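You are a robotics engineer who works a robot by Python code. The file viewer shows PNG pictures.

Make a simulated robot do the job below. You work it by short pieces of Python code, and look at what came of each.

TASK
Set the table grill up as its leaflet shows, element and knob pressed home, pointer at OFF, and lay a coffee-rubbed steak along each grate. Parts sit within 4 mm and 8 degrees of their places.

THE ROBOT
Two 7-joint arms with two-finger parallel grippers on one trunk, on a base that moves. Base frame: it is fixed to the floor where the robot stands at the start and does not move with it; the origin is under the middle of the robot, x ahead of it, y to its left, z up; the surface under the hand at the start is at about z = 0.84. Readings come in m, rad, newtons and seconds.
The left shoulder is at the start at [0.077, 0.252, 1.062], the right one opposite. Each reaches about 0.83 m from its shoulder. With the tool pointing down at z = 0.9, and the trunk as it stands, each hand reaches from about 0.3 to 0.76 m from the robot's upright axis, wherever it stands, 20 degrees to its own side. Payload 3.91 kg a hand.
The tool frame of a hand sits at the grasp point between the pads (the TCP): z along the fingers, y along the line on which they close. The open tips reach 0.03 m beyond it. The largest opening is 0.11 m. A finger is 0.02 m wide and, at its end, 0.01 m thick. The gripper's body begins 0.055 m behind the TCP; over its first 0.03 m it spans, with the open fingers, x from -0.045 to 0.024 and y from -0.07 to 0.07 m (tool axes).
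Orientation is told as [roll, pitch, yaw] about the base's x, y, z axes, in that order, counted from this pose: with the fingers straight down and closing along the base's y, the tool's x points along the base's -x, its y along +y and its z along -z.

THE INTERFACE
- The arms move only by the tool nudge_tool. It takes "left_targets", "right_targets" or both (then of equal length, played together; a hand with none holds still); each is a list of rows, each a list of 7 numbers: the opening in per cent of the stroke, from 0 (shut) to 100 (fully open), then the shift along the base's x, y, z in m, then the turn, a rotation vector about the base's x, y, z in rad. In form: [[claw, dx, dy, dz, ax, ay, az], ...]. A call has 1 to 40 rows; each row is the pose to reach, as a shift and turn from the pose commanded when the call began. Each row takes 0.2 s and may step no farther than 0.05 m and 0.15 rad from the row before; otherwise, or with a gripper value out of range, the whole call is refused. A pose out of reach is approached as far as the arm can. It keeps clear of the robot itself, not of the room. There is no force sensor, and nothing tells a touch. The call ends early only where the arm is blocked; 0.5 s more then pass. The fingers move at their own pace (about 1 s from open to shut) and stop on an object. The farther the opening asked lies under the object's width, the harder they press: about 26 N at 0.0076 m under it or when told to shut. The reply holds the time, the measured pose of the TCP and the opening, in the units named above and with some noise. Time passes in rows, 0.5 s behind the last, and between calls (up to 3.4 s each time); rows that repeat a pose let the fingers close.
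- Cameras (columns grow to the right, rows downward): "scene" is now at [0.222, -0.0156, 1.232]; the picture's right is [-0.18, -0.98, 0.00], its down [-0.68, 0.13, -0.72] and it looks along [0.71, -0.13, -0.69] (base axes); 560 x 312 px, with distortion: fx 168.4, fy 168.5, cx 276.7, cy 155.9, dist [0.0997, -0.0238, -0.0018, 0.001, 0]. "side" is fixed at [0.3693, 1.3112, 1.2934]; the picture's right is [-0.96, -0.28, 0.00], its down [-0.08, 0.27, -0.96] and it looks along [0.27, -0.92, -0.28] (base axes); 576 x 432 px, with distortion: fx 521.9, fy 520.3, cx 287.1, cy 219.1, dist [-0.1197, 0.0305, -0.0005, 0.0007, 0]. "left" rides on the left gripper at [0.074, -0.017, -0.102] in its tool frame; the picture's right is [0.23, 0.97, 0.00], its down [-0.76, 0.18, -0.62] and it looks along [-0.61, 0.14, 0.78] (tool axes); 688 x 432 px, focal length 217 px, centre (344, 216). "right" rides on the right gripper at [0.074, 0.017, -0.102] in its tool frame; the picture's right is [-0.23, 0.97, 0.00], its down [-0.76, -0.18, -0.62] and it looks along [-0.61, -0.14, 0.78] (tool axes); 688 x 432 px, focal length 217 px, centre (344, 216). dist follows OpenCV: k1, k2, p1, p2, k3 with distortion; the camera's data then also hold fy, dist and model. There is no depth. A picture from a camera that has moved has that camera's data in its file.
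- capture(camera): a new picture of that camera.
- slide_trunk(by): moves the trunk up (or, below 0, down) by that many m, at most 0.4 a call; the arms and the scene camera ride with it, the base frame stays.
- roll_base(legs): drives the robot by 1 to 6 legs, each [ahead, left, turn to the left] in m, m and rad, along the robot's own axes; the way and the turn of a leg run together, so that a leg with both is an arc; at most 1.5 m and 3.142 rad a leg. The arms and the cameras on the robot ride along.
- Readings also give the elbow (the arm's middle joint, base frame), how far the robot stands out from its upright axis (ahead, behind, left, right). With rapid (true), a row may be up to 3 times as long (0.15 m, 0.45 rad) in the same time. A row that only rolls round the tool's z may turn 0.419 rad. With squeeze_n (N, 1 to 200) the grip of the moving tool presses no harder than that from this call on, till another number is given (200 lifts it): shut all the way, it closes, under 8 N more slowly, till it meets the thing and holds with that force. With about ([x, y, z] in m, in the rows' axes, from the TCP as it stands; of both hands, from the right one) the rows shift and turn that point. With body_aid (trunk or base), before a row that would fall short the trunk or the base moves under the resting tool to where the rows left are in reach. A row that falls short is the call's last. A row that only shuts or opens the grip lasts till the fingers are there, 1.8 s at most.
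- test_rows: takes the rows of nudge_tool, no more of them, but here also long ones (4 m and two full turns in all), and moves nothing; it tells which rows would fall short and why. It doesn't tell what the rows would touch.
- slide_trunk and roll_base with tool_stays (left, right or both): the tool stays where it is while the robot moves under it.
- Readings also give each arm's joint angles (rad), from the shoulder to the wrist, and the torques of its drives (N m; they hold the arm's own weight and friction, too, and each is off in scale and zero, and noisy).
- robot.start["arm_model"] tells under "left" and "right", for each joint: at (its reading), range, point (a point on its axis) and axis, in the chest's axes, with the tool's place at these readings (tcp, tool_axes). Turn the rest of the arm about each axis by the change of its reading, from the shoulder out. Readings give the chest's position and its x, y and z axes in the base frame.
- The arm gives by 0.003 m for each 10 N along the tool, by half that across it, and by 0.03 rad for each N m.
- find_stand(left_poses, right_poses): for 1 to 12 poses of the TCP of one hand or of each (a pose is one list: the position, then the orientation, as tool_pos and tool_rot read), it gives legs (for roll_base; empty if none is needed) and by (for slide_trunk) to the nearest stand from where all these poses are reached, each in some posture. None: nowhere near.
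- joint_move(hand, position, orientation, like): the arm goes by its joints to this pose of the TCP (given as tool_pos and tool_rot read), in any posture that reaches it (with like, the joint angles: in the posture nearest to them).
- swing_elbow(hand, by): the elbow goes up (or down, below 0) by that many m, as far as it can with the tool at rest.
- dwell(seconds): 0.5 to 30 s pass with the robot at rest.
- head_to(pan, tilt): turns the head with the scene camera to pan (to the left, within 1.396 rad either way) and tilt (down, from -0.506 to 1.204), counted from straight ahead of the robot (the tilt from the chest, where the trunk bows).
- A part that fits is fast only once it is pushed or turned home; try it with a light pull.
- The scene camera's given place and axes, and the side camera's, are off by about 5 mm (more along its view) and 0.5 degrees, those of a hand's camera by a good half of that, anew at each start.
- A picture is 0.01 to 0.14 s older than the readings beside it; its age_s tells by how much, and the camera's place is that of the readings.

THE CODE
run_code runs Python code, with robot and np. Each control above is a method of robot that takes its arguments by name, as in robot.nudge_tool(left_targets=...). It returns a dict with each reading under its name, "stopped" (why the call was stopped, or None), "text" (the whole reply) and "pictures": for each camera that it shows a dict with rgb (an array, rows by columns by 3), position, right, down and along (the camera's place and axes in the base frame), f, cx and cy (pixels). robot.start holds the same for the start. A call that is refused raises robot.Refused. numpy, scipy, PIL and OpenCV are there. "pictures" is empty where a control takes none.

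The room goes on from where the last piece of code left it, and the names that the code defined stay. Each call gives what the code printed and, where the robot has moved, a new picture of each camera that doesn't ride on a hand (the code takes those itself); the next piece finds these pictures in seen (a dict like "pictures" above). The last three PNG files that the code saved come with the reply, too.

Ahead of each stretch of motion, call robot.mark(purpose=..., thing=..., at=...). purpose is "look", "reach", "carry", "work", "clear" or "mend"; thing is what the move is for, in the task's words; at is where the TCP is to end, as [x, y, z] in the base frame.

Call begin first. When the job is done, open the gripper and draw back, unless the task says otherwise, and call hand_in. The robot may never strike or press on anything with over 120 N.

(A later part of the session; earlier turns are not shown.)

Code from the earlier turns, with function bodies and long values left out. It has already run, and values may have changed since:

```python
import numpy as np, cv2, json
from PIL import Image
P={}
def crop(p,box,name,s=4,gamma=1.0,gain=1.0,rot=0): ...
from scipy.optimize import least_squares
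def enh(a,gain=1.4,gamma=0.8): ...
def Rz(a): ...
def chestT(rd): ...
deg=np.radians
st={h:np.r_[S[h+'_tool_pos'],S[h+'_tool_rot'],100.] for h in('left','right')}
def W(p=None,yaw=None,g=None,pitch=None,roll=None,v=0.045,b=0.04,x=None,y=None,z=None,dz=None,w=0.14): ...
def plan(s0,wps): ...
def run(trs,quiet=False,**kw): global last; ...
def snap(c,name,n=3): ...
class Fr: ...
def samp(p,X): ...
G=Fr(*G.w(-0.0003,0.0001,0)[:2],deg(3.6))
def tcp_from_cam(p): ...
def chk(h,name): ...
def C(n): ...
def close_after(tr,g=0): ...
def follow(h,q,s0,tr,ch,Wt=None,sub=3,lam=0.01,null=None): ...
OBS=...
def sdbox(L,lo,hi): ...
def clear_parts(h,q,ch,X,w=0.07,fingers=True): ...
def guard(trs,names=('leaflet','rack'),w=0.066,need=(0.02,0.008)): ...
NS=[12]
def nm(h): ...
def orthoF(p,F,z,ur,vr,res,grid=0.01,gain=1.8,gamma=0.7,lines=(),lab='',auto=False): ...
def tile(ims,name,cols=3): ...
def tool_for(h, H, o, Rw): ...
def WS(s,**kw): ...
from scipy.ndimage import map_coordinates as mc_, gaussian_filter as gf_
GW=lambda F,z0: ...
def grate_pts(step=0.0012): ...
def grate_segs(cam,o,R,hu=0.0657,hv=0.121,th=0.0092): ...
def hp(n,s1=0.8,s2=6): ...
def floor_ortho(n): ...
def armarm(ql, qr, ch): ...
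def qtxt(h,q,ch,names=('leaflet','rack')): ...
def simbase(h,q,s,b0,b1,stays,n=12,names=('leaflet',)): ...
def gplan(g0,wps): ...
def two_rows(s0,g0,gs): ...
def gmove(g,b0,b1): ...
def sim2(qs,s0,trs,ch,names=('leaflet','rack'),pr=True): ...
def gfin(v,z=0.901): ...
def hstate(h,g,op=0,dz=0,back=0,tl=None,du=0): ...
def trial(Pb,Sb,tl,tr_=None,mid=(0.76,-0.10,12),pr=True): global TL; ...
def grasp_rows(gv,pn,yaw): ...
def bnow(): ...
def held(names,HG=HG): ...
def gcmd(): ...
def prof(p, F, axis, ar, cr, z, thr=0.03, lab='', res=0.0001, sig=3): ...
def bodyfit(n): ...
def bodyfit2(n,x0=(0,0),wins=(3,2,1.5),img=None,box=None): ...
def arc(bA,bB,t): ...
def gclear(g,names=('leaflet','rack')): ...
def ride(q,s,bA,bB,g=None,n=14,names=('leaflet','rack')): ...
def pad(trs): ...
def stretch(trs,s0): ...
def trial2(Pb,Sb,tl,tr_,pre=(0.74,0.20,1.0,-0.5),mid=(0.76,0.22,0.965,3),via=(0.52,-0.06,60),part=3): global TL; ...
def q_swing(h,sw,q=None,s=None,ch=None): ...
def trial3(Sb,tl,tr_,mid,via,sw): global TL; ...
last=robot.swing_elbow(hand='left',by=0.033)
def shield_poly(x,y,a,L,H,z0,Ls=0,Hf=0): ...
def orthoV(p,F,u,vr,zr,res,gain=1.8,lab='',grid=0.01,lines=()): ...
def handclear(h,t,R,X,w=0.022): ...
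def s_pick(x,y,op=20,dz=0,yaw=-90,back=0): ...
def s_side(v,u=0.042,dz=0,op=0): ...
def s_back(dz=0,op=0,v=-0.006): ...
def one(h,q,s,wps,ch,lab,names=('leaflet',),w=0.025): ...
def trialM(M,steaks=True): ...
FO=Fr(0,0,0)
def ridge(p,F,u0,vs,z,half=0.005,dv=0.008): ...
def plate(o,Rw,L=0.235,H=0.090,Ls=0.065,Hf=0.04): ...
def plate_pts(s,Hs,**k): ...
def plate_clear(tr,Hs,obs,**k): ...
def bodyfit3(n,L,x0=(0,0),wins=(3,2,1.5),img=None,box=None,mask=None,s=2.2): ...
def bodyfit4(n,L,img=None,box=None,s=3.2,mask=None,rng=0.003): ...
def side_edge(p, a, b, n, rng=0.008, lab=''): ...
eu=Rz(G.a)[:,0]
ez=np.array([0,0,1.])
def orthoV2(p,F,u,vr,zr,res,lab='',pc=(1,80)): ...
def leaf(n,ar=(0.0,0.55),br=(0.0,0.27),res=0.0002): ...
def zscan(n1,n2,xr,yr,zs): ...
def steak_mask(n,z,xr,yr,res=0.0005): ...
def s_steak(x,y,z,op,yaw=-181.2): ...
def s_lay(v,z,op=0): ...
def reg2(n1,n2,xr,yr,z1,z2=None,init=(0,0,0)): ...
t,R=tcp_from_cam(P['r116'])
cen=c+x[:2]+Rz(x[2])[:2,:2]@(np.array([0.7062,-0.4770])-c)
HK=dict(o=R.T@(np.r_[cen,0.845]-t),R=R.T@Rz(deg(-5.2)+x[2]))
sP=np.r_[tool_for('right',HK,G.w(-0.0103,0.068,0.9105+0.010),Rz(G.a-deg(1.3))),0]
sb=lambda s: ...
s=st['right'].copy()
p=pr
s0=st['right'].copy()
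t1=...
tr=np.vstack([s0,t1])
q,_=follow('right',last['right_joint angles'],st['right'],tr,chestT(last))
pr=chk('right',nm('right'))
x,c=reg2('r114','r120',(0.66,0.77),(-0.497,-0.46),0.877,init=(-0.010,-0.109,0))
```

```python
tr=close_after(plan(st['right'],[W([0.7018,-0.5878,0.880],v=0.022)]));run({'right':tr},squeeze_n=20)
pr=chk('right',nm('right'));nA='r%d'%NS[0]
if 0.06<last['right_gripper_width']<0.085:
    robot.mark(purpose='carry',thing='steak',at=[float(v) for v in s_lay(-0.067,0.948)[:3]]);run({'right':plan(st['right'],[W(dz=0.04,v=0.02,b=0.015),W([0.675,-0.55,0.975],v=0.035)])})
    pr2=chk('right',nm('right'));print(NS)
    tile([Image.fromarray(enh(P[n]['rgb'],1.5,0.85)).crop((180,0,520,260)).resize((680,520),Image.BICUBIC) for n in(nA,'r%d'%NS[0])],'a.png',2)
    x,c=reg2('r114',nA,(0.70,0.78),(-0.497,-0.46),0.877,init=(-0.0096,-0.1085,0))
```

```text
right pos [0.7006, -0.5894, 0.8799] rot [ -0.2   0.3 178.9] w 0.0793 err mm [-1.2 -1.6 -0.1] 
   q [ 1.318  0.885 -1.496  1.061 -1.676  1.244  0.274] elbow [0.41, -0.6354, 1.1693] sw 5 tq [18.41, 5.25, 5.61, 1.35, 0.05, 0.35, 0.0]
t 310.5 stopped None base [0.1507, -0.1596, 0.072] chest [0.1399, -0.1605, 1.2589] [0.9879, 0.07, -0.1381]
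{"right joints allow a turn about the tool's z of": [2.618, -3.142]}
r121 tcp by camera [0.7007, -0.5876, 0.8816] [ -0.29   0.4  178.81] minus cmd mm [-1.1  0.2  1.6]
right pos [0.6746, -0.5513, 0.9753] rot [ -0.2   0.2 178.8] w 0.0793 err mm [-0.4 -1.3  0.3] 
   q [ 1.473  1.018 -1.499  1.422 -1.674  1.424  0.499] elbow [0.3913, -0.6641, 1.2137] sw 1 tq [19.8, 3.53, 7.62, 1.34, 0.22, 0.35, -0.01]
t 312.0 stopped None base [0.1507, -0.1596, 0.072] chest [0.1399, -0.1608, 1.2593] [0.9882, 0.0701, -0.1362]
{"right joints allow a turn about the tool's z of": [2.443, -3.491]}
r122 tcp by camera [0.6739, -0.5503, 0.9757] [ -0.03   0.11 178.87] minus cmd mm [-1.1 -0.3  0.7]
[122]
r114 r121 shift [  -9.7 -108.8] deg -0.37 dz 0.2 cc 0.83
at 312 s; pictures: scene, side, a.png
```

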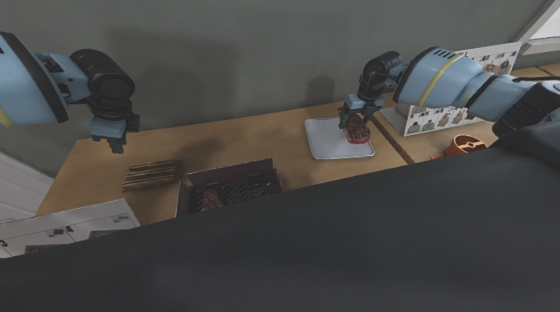

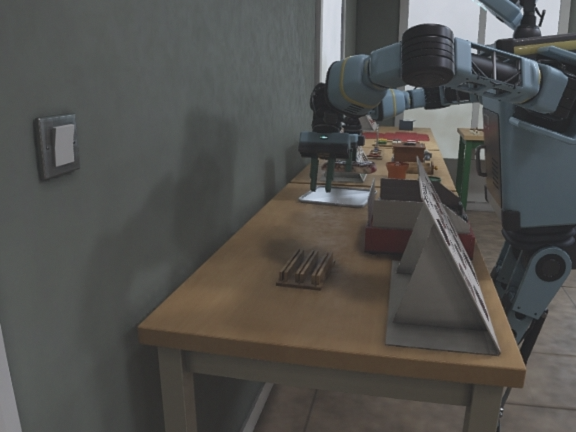

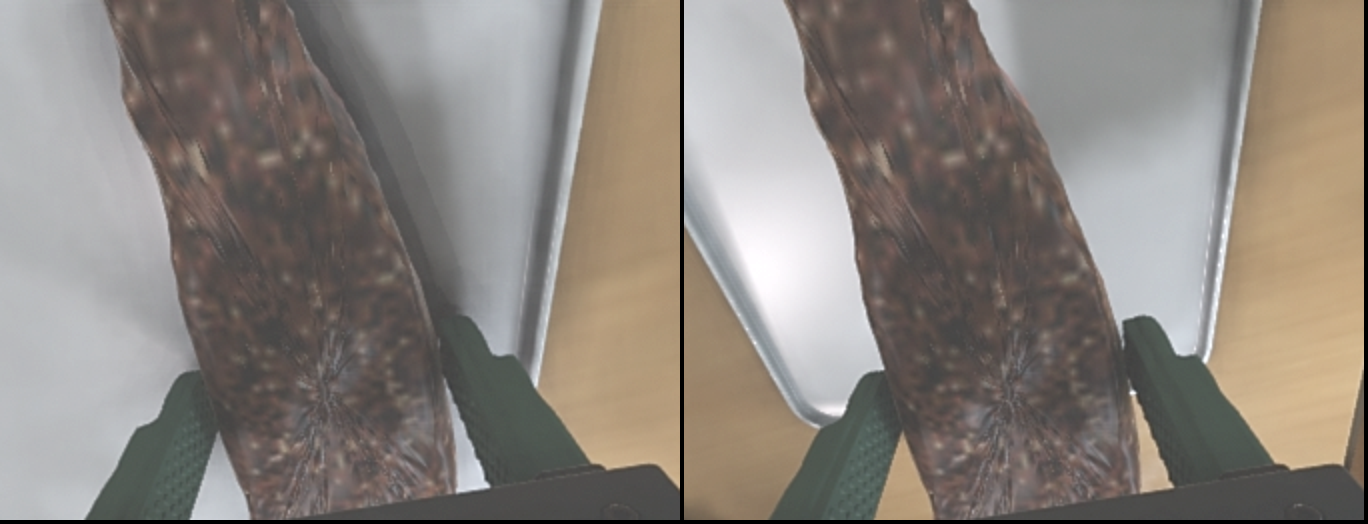

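```python
t,R=tcp_from_cam(P[nA]);cen=c+x[:2]+Rz(x[2])[:2,:2]@(np.array([0.7062,-0.4770])-c);HK=dict(o=R.T@(np.r_[cen,0.845]-t),R=R.T@Rz(deg(-5.2)+x[2]));print(HK['o'])
sP=np.r_[tool_for('right',HK,G.w(-0.0103,-0.0655,0.9105),Rz(G.a-deg(1.3))),0];sP[3:5]=0;sP[2]=0.9465;print(sP,np.degrees(sP[5]),(G.l(sP[:3])*1000).round(1))
tr=plan(st['right'],[W([0.585,-0.42,1.055],b=0.05),W([sP[0]+0.003,sP[1]-0.008,1.055],yaw=sP[5],b=0.025),W([sP[0],sP[1],1.0],v=0.025,b=0.01),W([sP[0],sP[1],0.958],v=0.02,b=0.002),WS(sP,v=0.006)]);guard({'right':tr},names=('leaflet','sides'),w=0.08,need=(0.02,0.008))
cl=[round(sb(s)*1000) for s in tr];print('steak to side shields',cl);assert min(cl)>15
run({'right':tr});pr=chk('right',nm('right'));print(NS)
Image.fromarray(enh(pr['rgb'],1.8,0.8)).resize((1376,864),Image.BICUBIC).save('a.png')
```

```text
[-0.004 -0.002  0.037]
[ 0.404 -0.159  0.947  0.     0.    -3.025  0.   ] -173.31734027080165 [ -6.  -67.1 946.5]
  plan right 18 rows, end sw -7 j4 0.25 err 0  | leaflet 171 hand at [ 0.4  -0.16  0.99] | sides 16 hand at [ 0.4  -0.16  0.95]
steak to side shields [264, 230, 197, 164, 131, 97, 64, 38, 33, 33, 33, 26, 26, 26, 26, 26, 26, 26]
right pos [0.4034, -0.1609, 0.9485] rot [  -0.1    0.2 -173.2] w 0.0793 err mm [-1.  -1.7  2. ] 
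   q [ 1.412  0.288 -1.707  2.152 -1.937  1.548  1.841] elbow [0.4925, -0.4569, 1.1558] sw -8 tq [14.48, 0.4, 5.23, 3.37, -0.23, 0.16, -0.04]
t 315.7 stopped None base [0.1507, -0.1596, 0.072] chest [0.14, -0.162, 1.2597] [0.9877, 0.07, -0.1396]
{"right joints allow a turn about the tool's z of": [1.396, -4.887]}
r123 tcp by camera [0.4045, -0.1592, 0.949] [  -0.11    0.32 -173.13] minus cmd mm [ 0.  -0.   2.5]
[123]
at 316 s; pictures: scene, side, a.png
```

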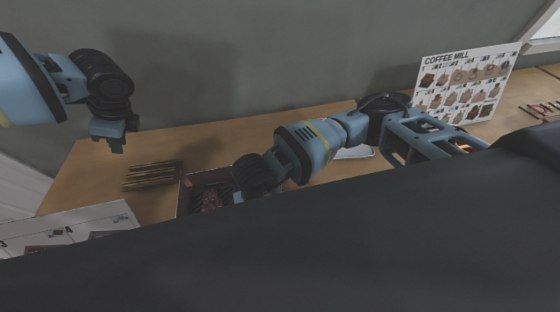

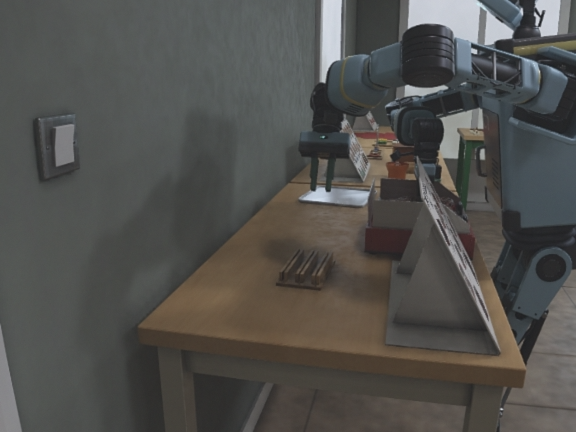

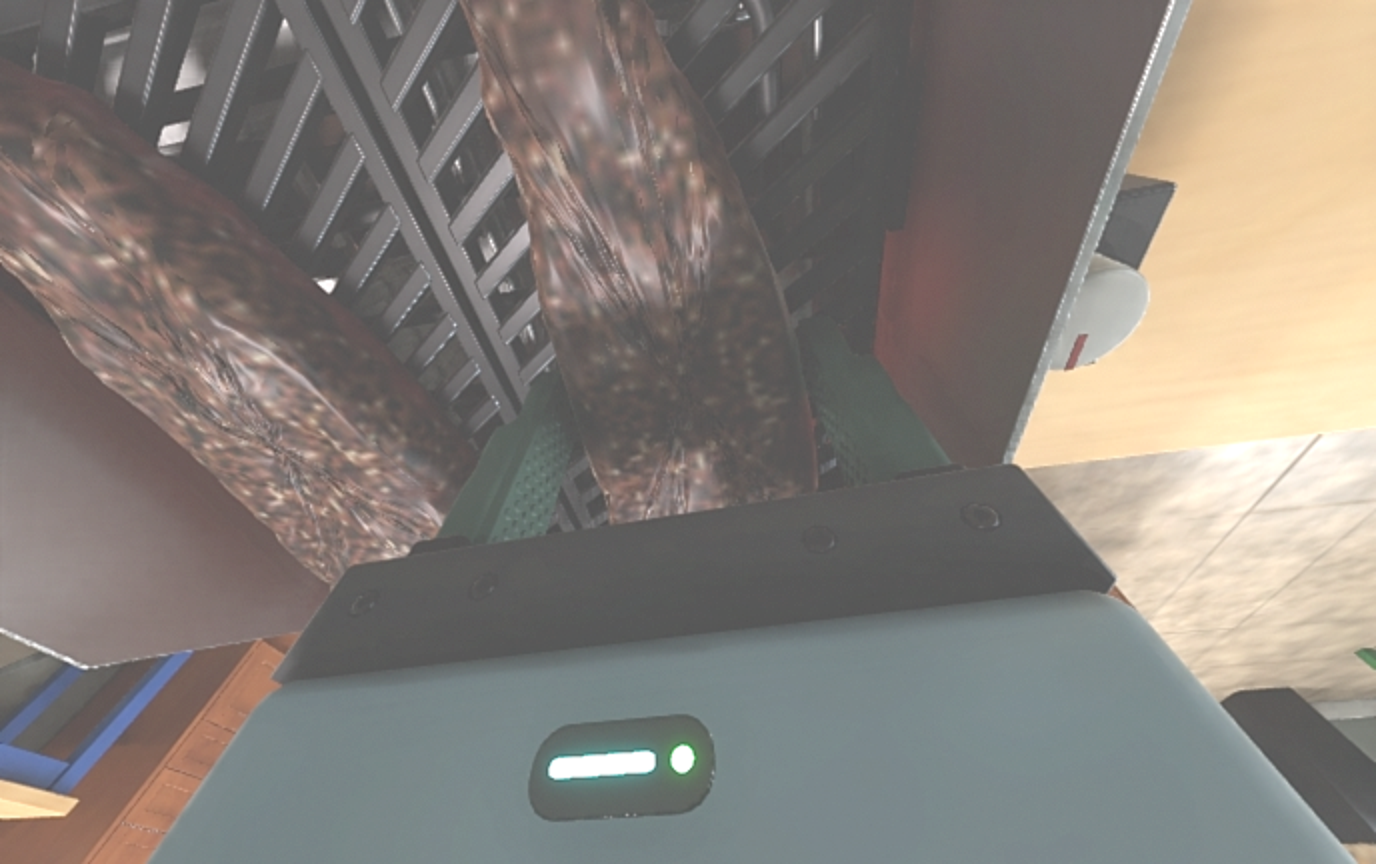

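```python
s0=st['right'].copy();s0[6]=82;s0[2]+=0.001
t1=plan(s0,[W(z=1.045,v=0.035,b=0.02),W([0.475,-0.215,1.13],pitch=deg(6),g=100,v=0.04)]);tr=np.vstack([s0,t1]);guard({'right':tr},names=('leaflet',),w=0.1,need=(0.02,));print(tr[:,[2,6]].T)
robot.mark(purpose='clear',thing='steak',at=[0.475,-0.215,1.13]);run({'right':tr});pr=chk('right',nm('right'));print(NS);snap('scene','s15',6);snap('side','side30',6)
Image.fromarray(enh(pr['rgb'],1.7,0.8)).resize((1376,864),Image.BICUBIC).save('a.png')
orthoF(pr,G,0.935,(-0.15,0.16),(-0.23,0.18),0.0003,gain=2.0,grid=0.02).save('b.png');crop(P['side30'],(350,160,490,270),'c.png',8,gain=2.0,gamma=0.8)
```

```text
plan right 8 rows, end sw -6 j6 0.26 err 0  | leaflet 171 hand at [ 0.4  -0.16  1.  ]
[[  0.948   0.966   1.      1.034   1.065   1.091   1.118   1.13 ]
 [ 82.     82.     82.     82.165  86.185  91.824  97.463 100.   ]]
right pos [0.4741, -0.2171, 1.1304] rot [  -0.3    5.9 -173.1] w 0.11 err mm [-0.9 -2.1  0.4] 
   q [ 1.712  0.494 -1.363  2.203 -1.548  1.742  1.655] elbow [0.494, -0.5215, 1.2637] sw -6 tq [16.68, 0.62, 5.76, 0.97, -0.08, 0.43, 0.04]
t 317.7 stopped None base [0.1507, -0.1596, 0.072] chest [0.1396, -0.162, 1.2601] [0.9881, 0.0701, -0.1373]
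{"right joints allow a turn about the tool's z of": [1.222, -4.538]}
r124 tcp by camera [0.4757, -0.2156, 1.1317] [  -0.31    5.99 -173.14] minus cmd mm [ 0.7 -0.6  1.7]
[124]
at 318 s; pictures: scene, side, a.png, b.png, c.png
```

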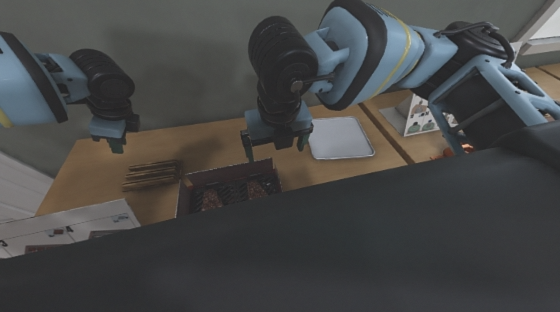

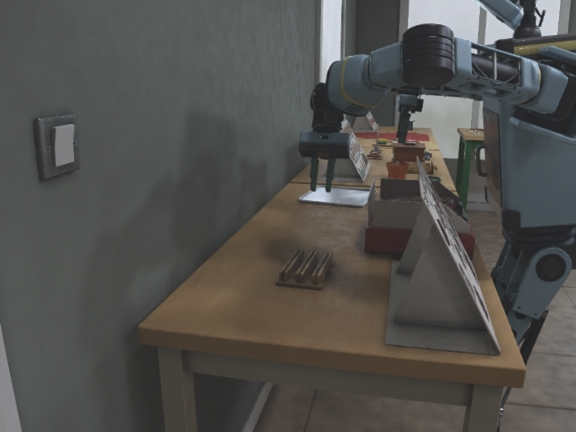

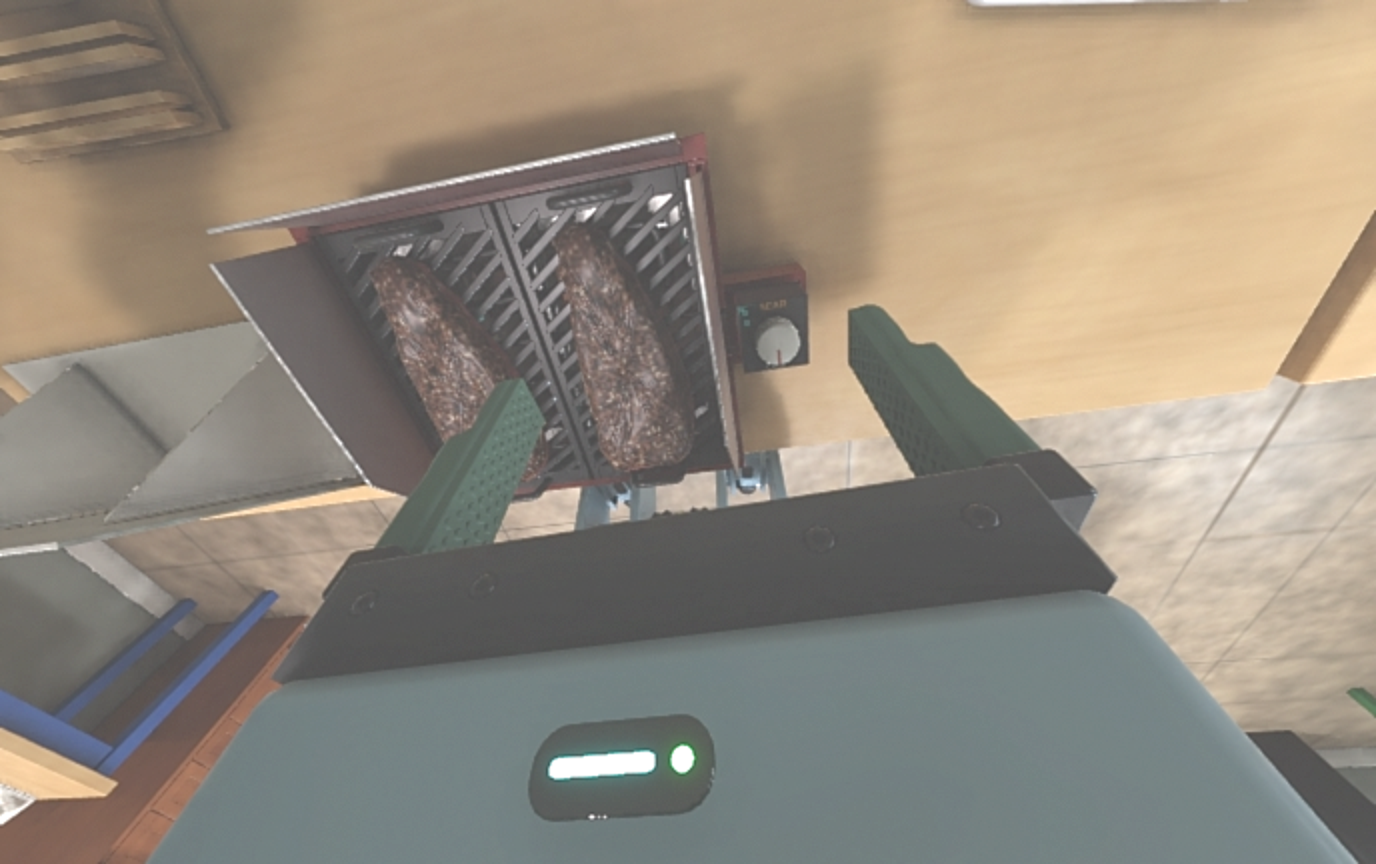

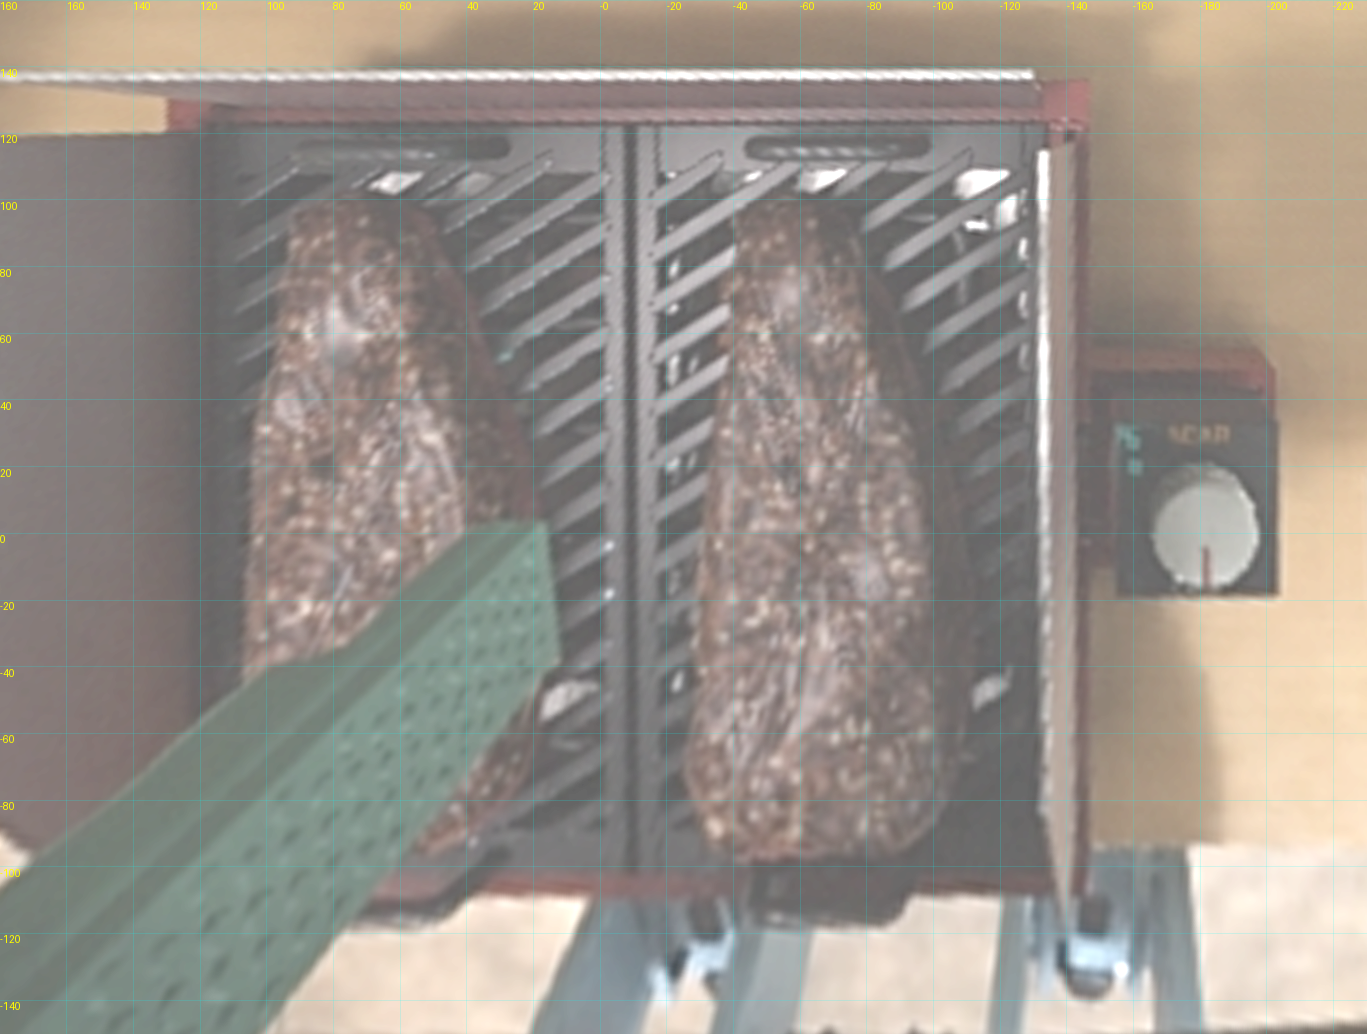

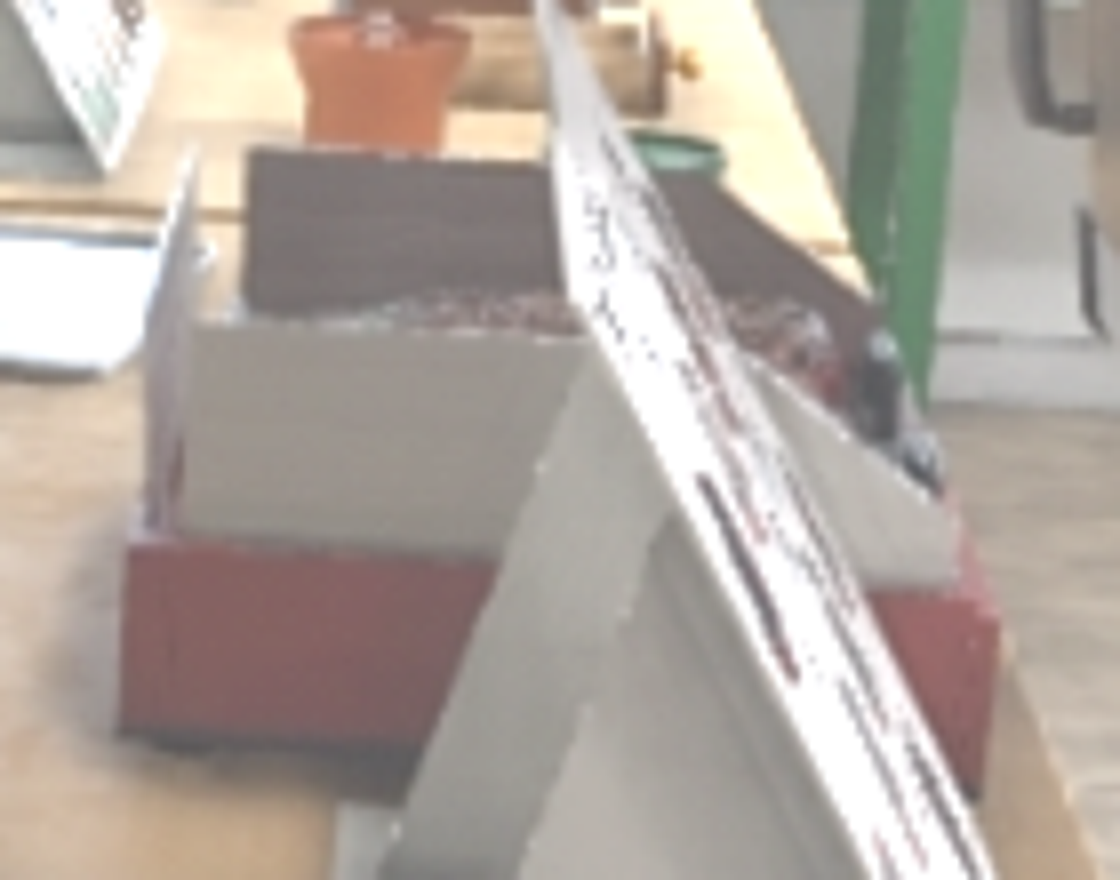

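```python
LE=[((.1347,-.146,.9145),(.1347,-.134,.9145)),((.1217,-.125,.9145),(.1217,.12,.9145)),((-.11,-.1473,.9145),(-.04,-.1473,.9145)),((.06,-.1473,.9145),(.13,-.1473,.9145)),((-.1302,-.125,.9075),(-.1302,-.10,.9075)),((-.1302,-.03,.9075),(-.1302,.02,.9075)),((.122,.1473,.9145),(.128,.1473,.9145))]
F=bodyfit4('r124',LE,img='b.png',box=(90,50,420,260),s=4.2);p=C('r124');print('camera',(F.l(p['position'])*1000).round(1),'dz',F.dz);zt=0.9865+F.dz
for ar in((-0.12,-0.08),(-0.02,0.02),(0.08,0.12)): prof(p,F,'v',ar,(0.122,0.142),zt,lab='back shield top %s'%(ar,),thr=.25)
prof(p,F,'u',(0.134,0.135),(-0.14,-0.12),zt,lab='back shield right end',thr=.15);prof(p,F,'u',(0.1335,0.1345),(0.12,0.14),zt,lab='back shield left end',thr=.08)
for ar in((-0.04,-0.01),(0.08,0.11)): prof(p,F,'u',ar,(-0.15,-0.128),zt,lab='right shield top %s'%(ar,),thr=.25);prof(p,F,'u',ar,(0.128,0.155),zt,lab='left shield top %s'%(ar,),thr=.2)
orthoF(p,F,zt,(-0.13,0.15),(-0.16,0.16),0.00025,gain=1.8,grid=0.01).save('a.png')
```

```text
r124 [('0.425', [2.3, 0.4, 2.4], np.float64(0.1)), ('0.425', [2.3, 0.4, 2.4], np.float64(0.1)), ('0.425', [2.3, 0.4, 2.4], np.float64(0.1))]
camera [ 123.3 -143.9 1240.2] dz 0.002399969394865147
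   back shield top (-0.12, -0.08) 122.3(+0.26) 124.9(-0.38) 132.0(+1.33) 134.4(-1.10)
   back shield top (-0.02, 0.02) 132.0(+1.11) 134.4(-1.02)
   back shield top (0.08, 0.12) 132.0(+0.70) 134.0(-0.37)
   back shield right end -132.6(+0.42) -131.2(-0.16)
   back shield left end 126.4(-0.23)
   right shield top (-0.04, -0.01) -143.0(+0.44) -134.7(-0.45)
   left shield top (-0.04, -0.01) 135.7(+0.64) 139.3(-0.44)
   right shield top (0.08, 0.11) -143.0(+0.35) -136.4(+0.65) -134.0(-0.95) -131.1(+0.33)
   left shield top (0.08, 0.11) 135.8(+0.60) 138.9(-0.46)
at 318 s; pictures: b.png, a.png
```

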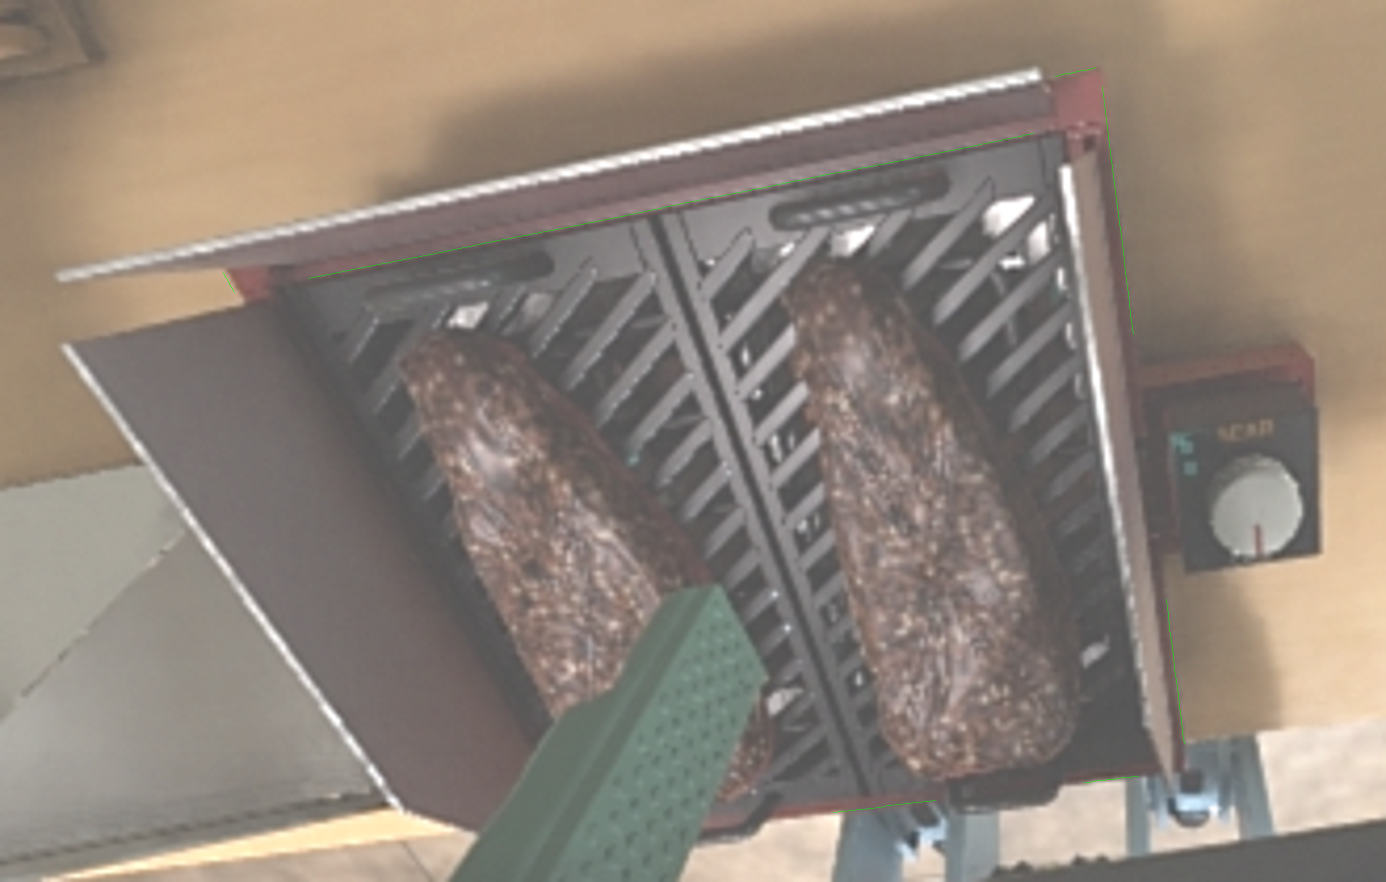

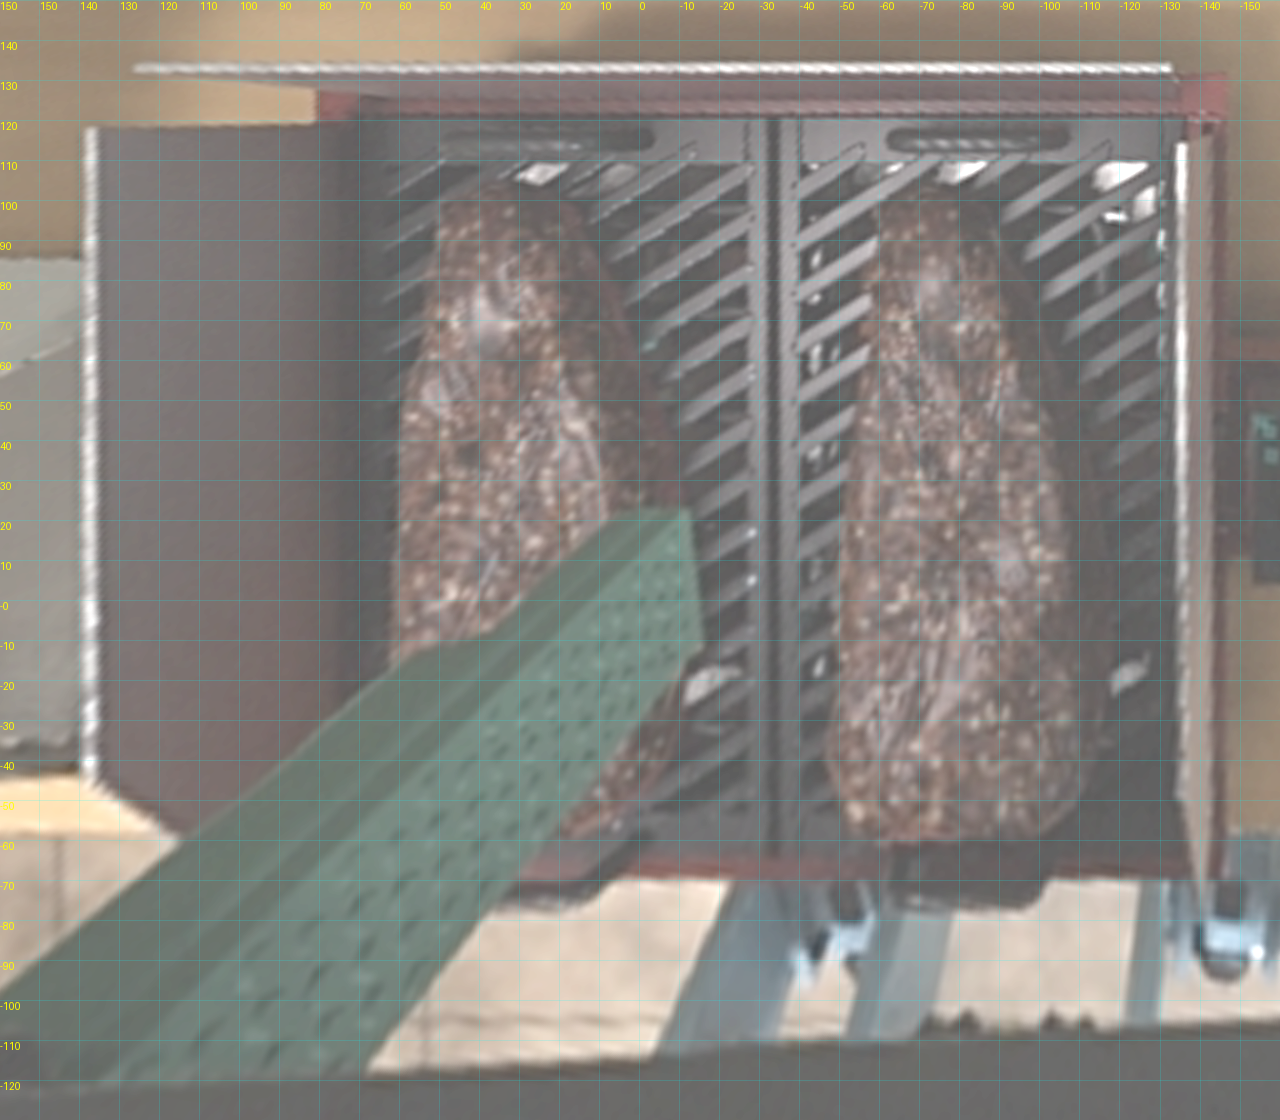

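```python
for n in('side21','side22','side26','side30'):
    ps=C(n);print(n);side_edge(ps,G.w(.1175,-.137,0.962),G.w(.1175,-.137,0.982),eu,0.006,lab='right shield back end');side_edge(ps,G.w(.115,-.137,0.9865),G.w(.10,-.137,0.9865),ez,0.005,lab='top back')
    side_edge(ps,G.w(-.062,-.137,0.978),G.w(-.092,-.137,0.9555),eu,0.008,lab='slope')
a=orthoF(p,F,0.9145+F.dz,(0.095,0.14),(-0.155,-0.115),0.00006,gain=2.4,grid=0.005,lab='rim plane');b=orthoF(p,F,zt,(0.095,0.14),(-0.155,-0.115),0.00006,gain=2.0,grid=0.005,lab='top plane');tile([a,b],'a.png',2)
tile([orthoV(C(n),Fr(G.x,G.y,G.a+np.pi/2),v,(-0.16,0.15),(0.92,1.01),0.00022,gain=2.2,lab=n) for n,v in(('side21',-0.140),('side22',-0.137),('side30',-0.137))],'b.png',1)
```

```text
side21
  right shield back end  +0.1 mm (strength 0.098)
  top back               +0.0 mm (strength 0.062)
  slope                  +2.0 mm (strength 0.079)
side22
  right shield back end  +0.4 mm (strength 0.104)
  top back               -1.4 mm (strength 0.070)
  slope                  +2.8 mm (strength 0.085)
side26
  right shield back end  +0.4 mm (strength 0.105)
  top back               -1.4 mm (strength 0.071)
  slope                  +2.8 mm (strength 0.087)
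side30
  right shield back end  +0.4 mm (strength 0.114)
  top back               -1.1 mm (strength 0.072)
  slope                  +2.7 mm (strength 0.092)
at 318 s; pictures: a.png, b.png
```

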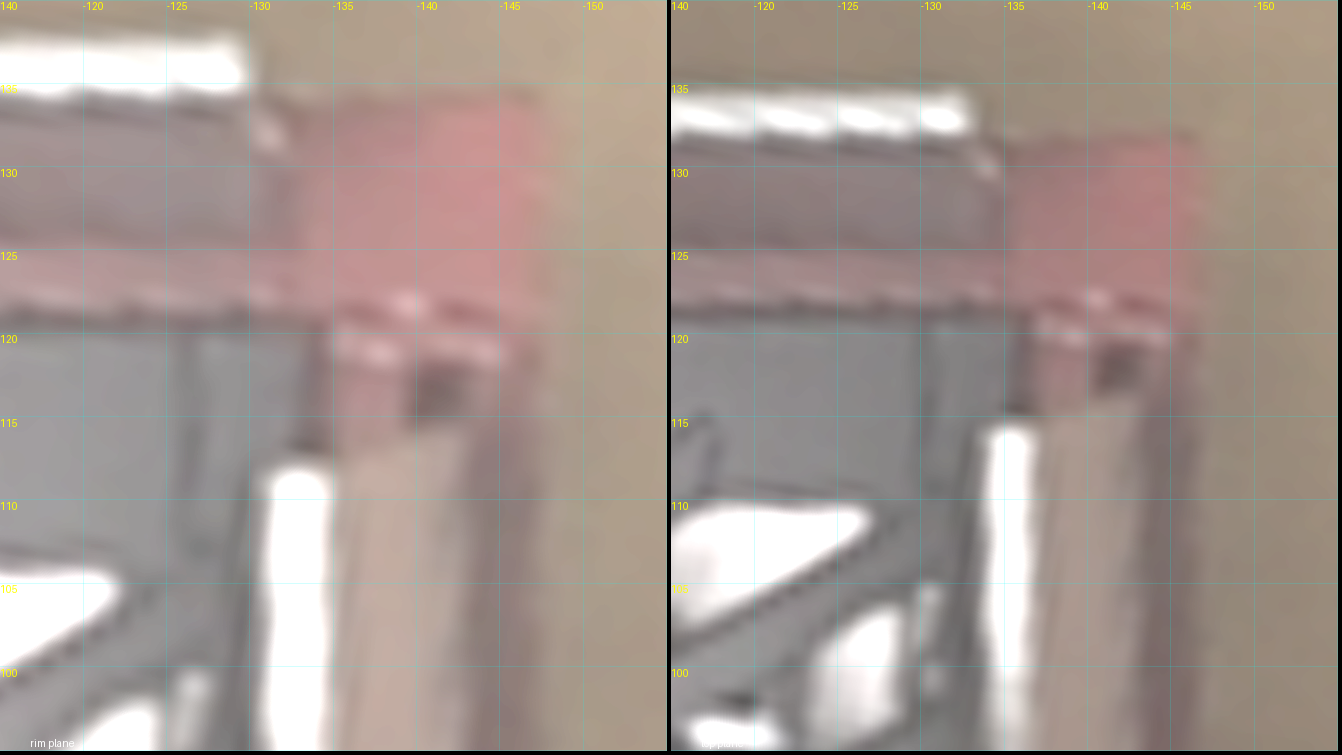

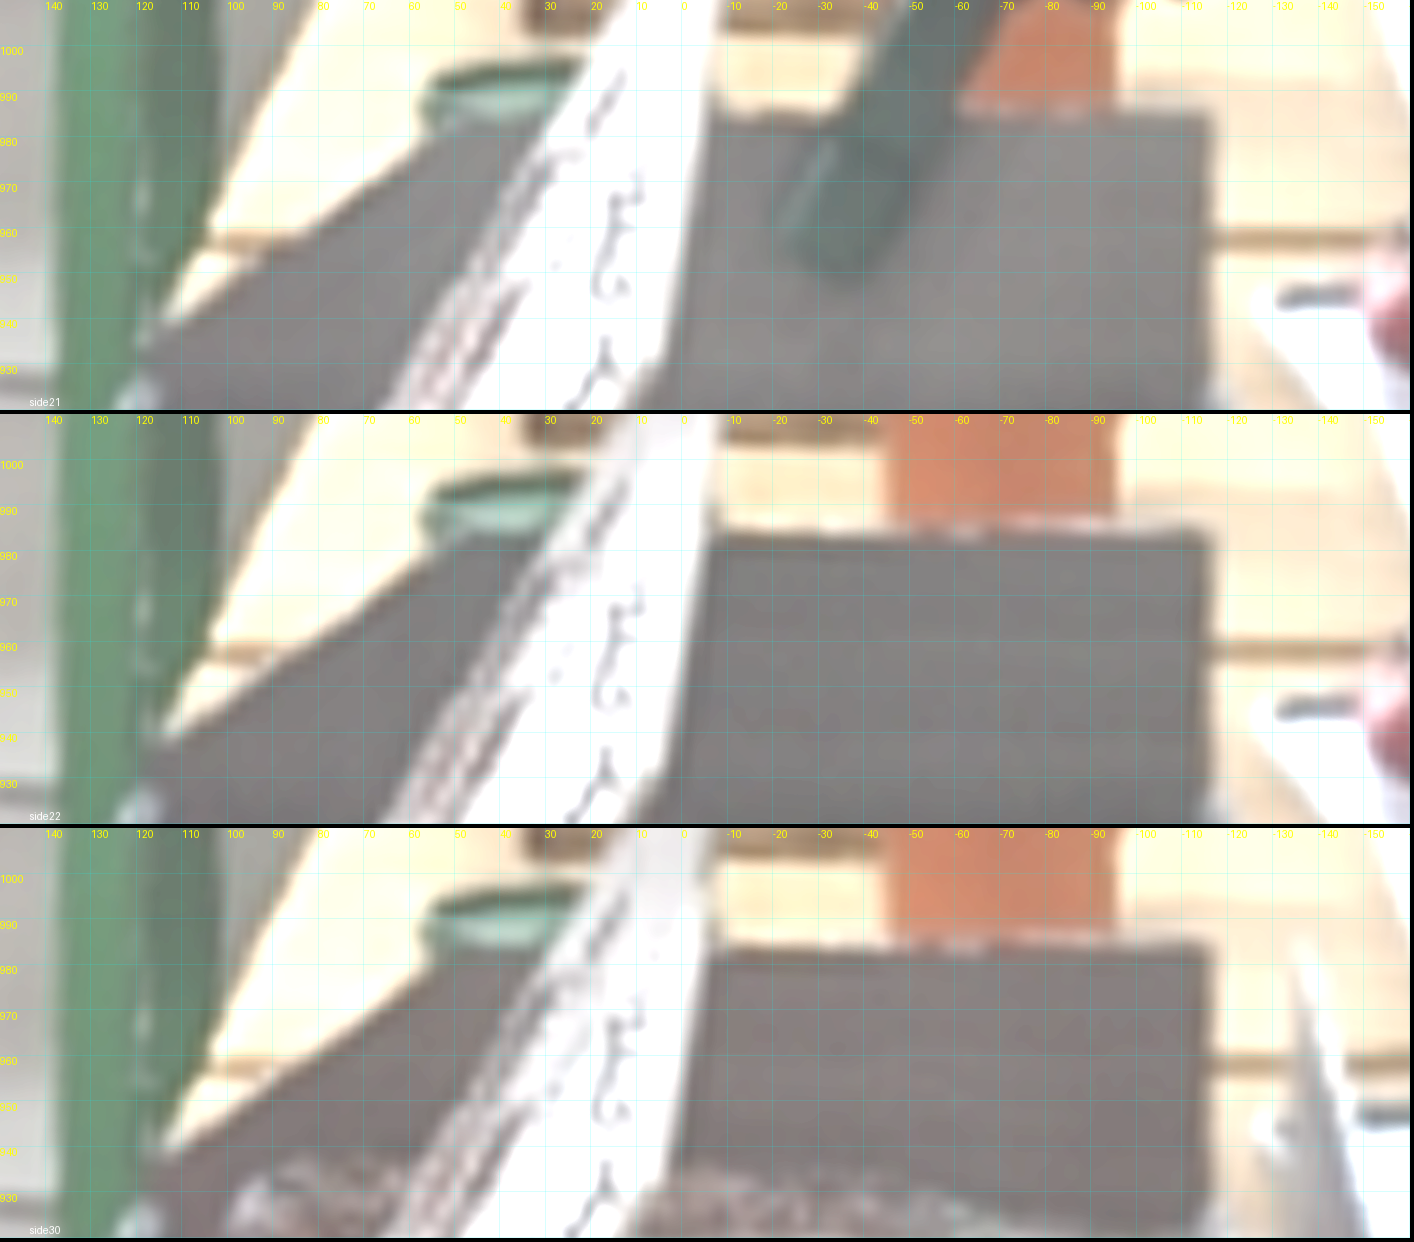

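Request:
hand_in()

```text
Handed in.
```

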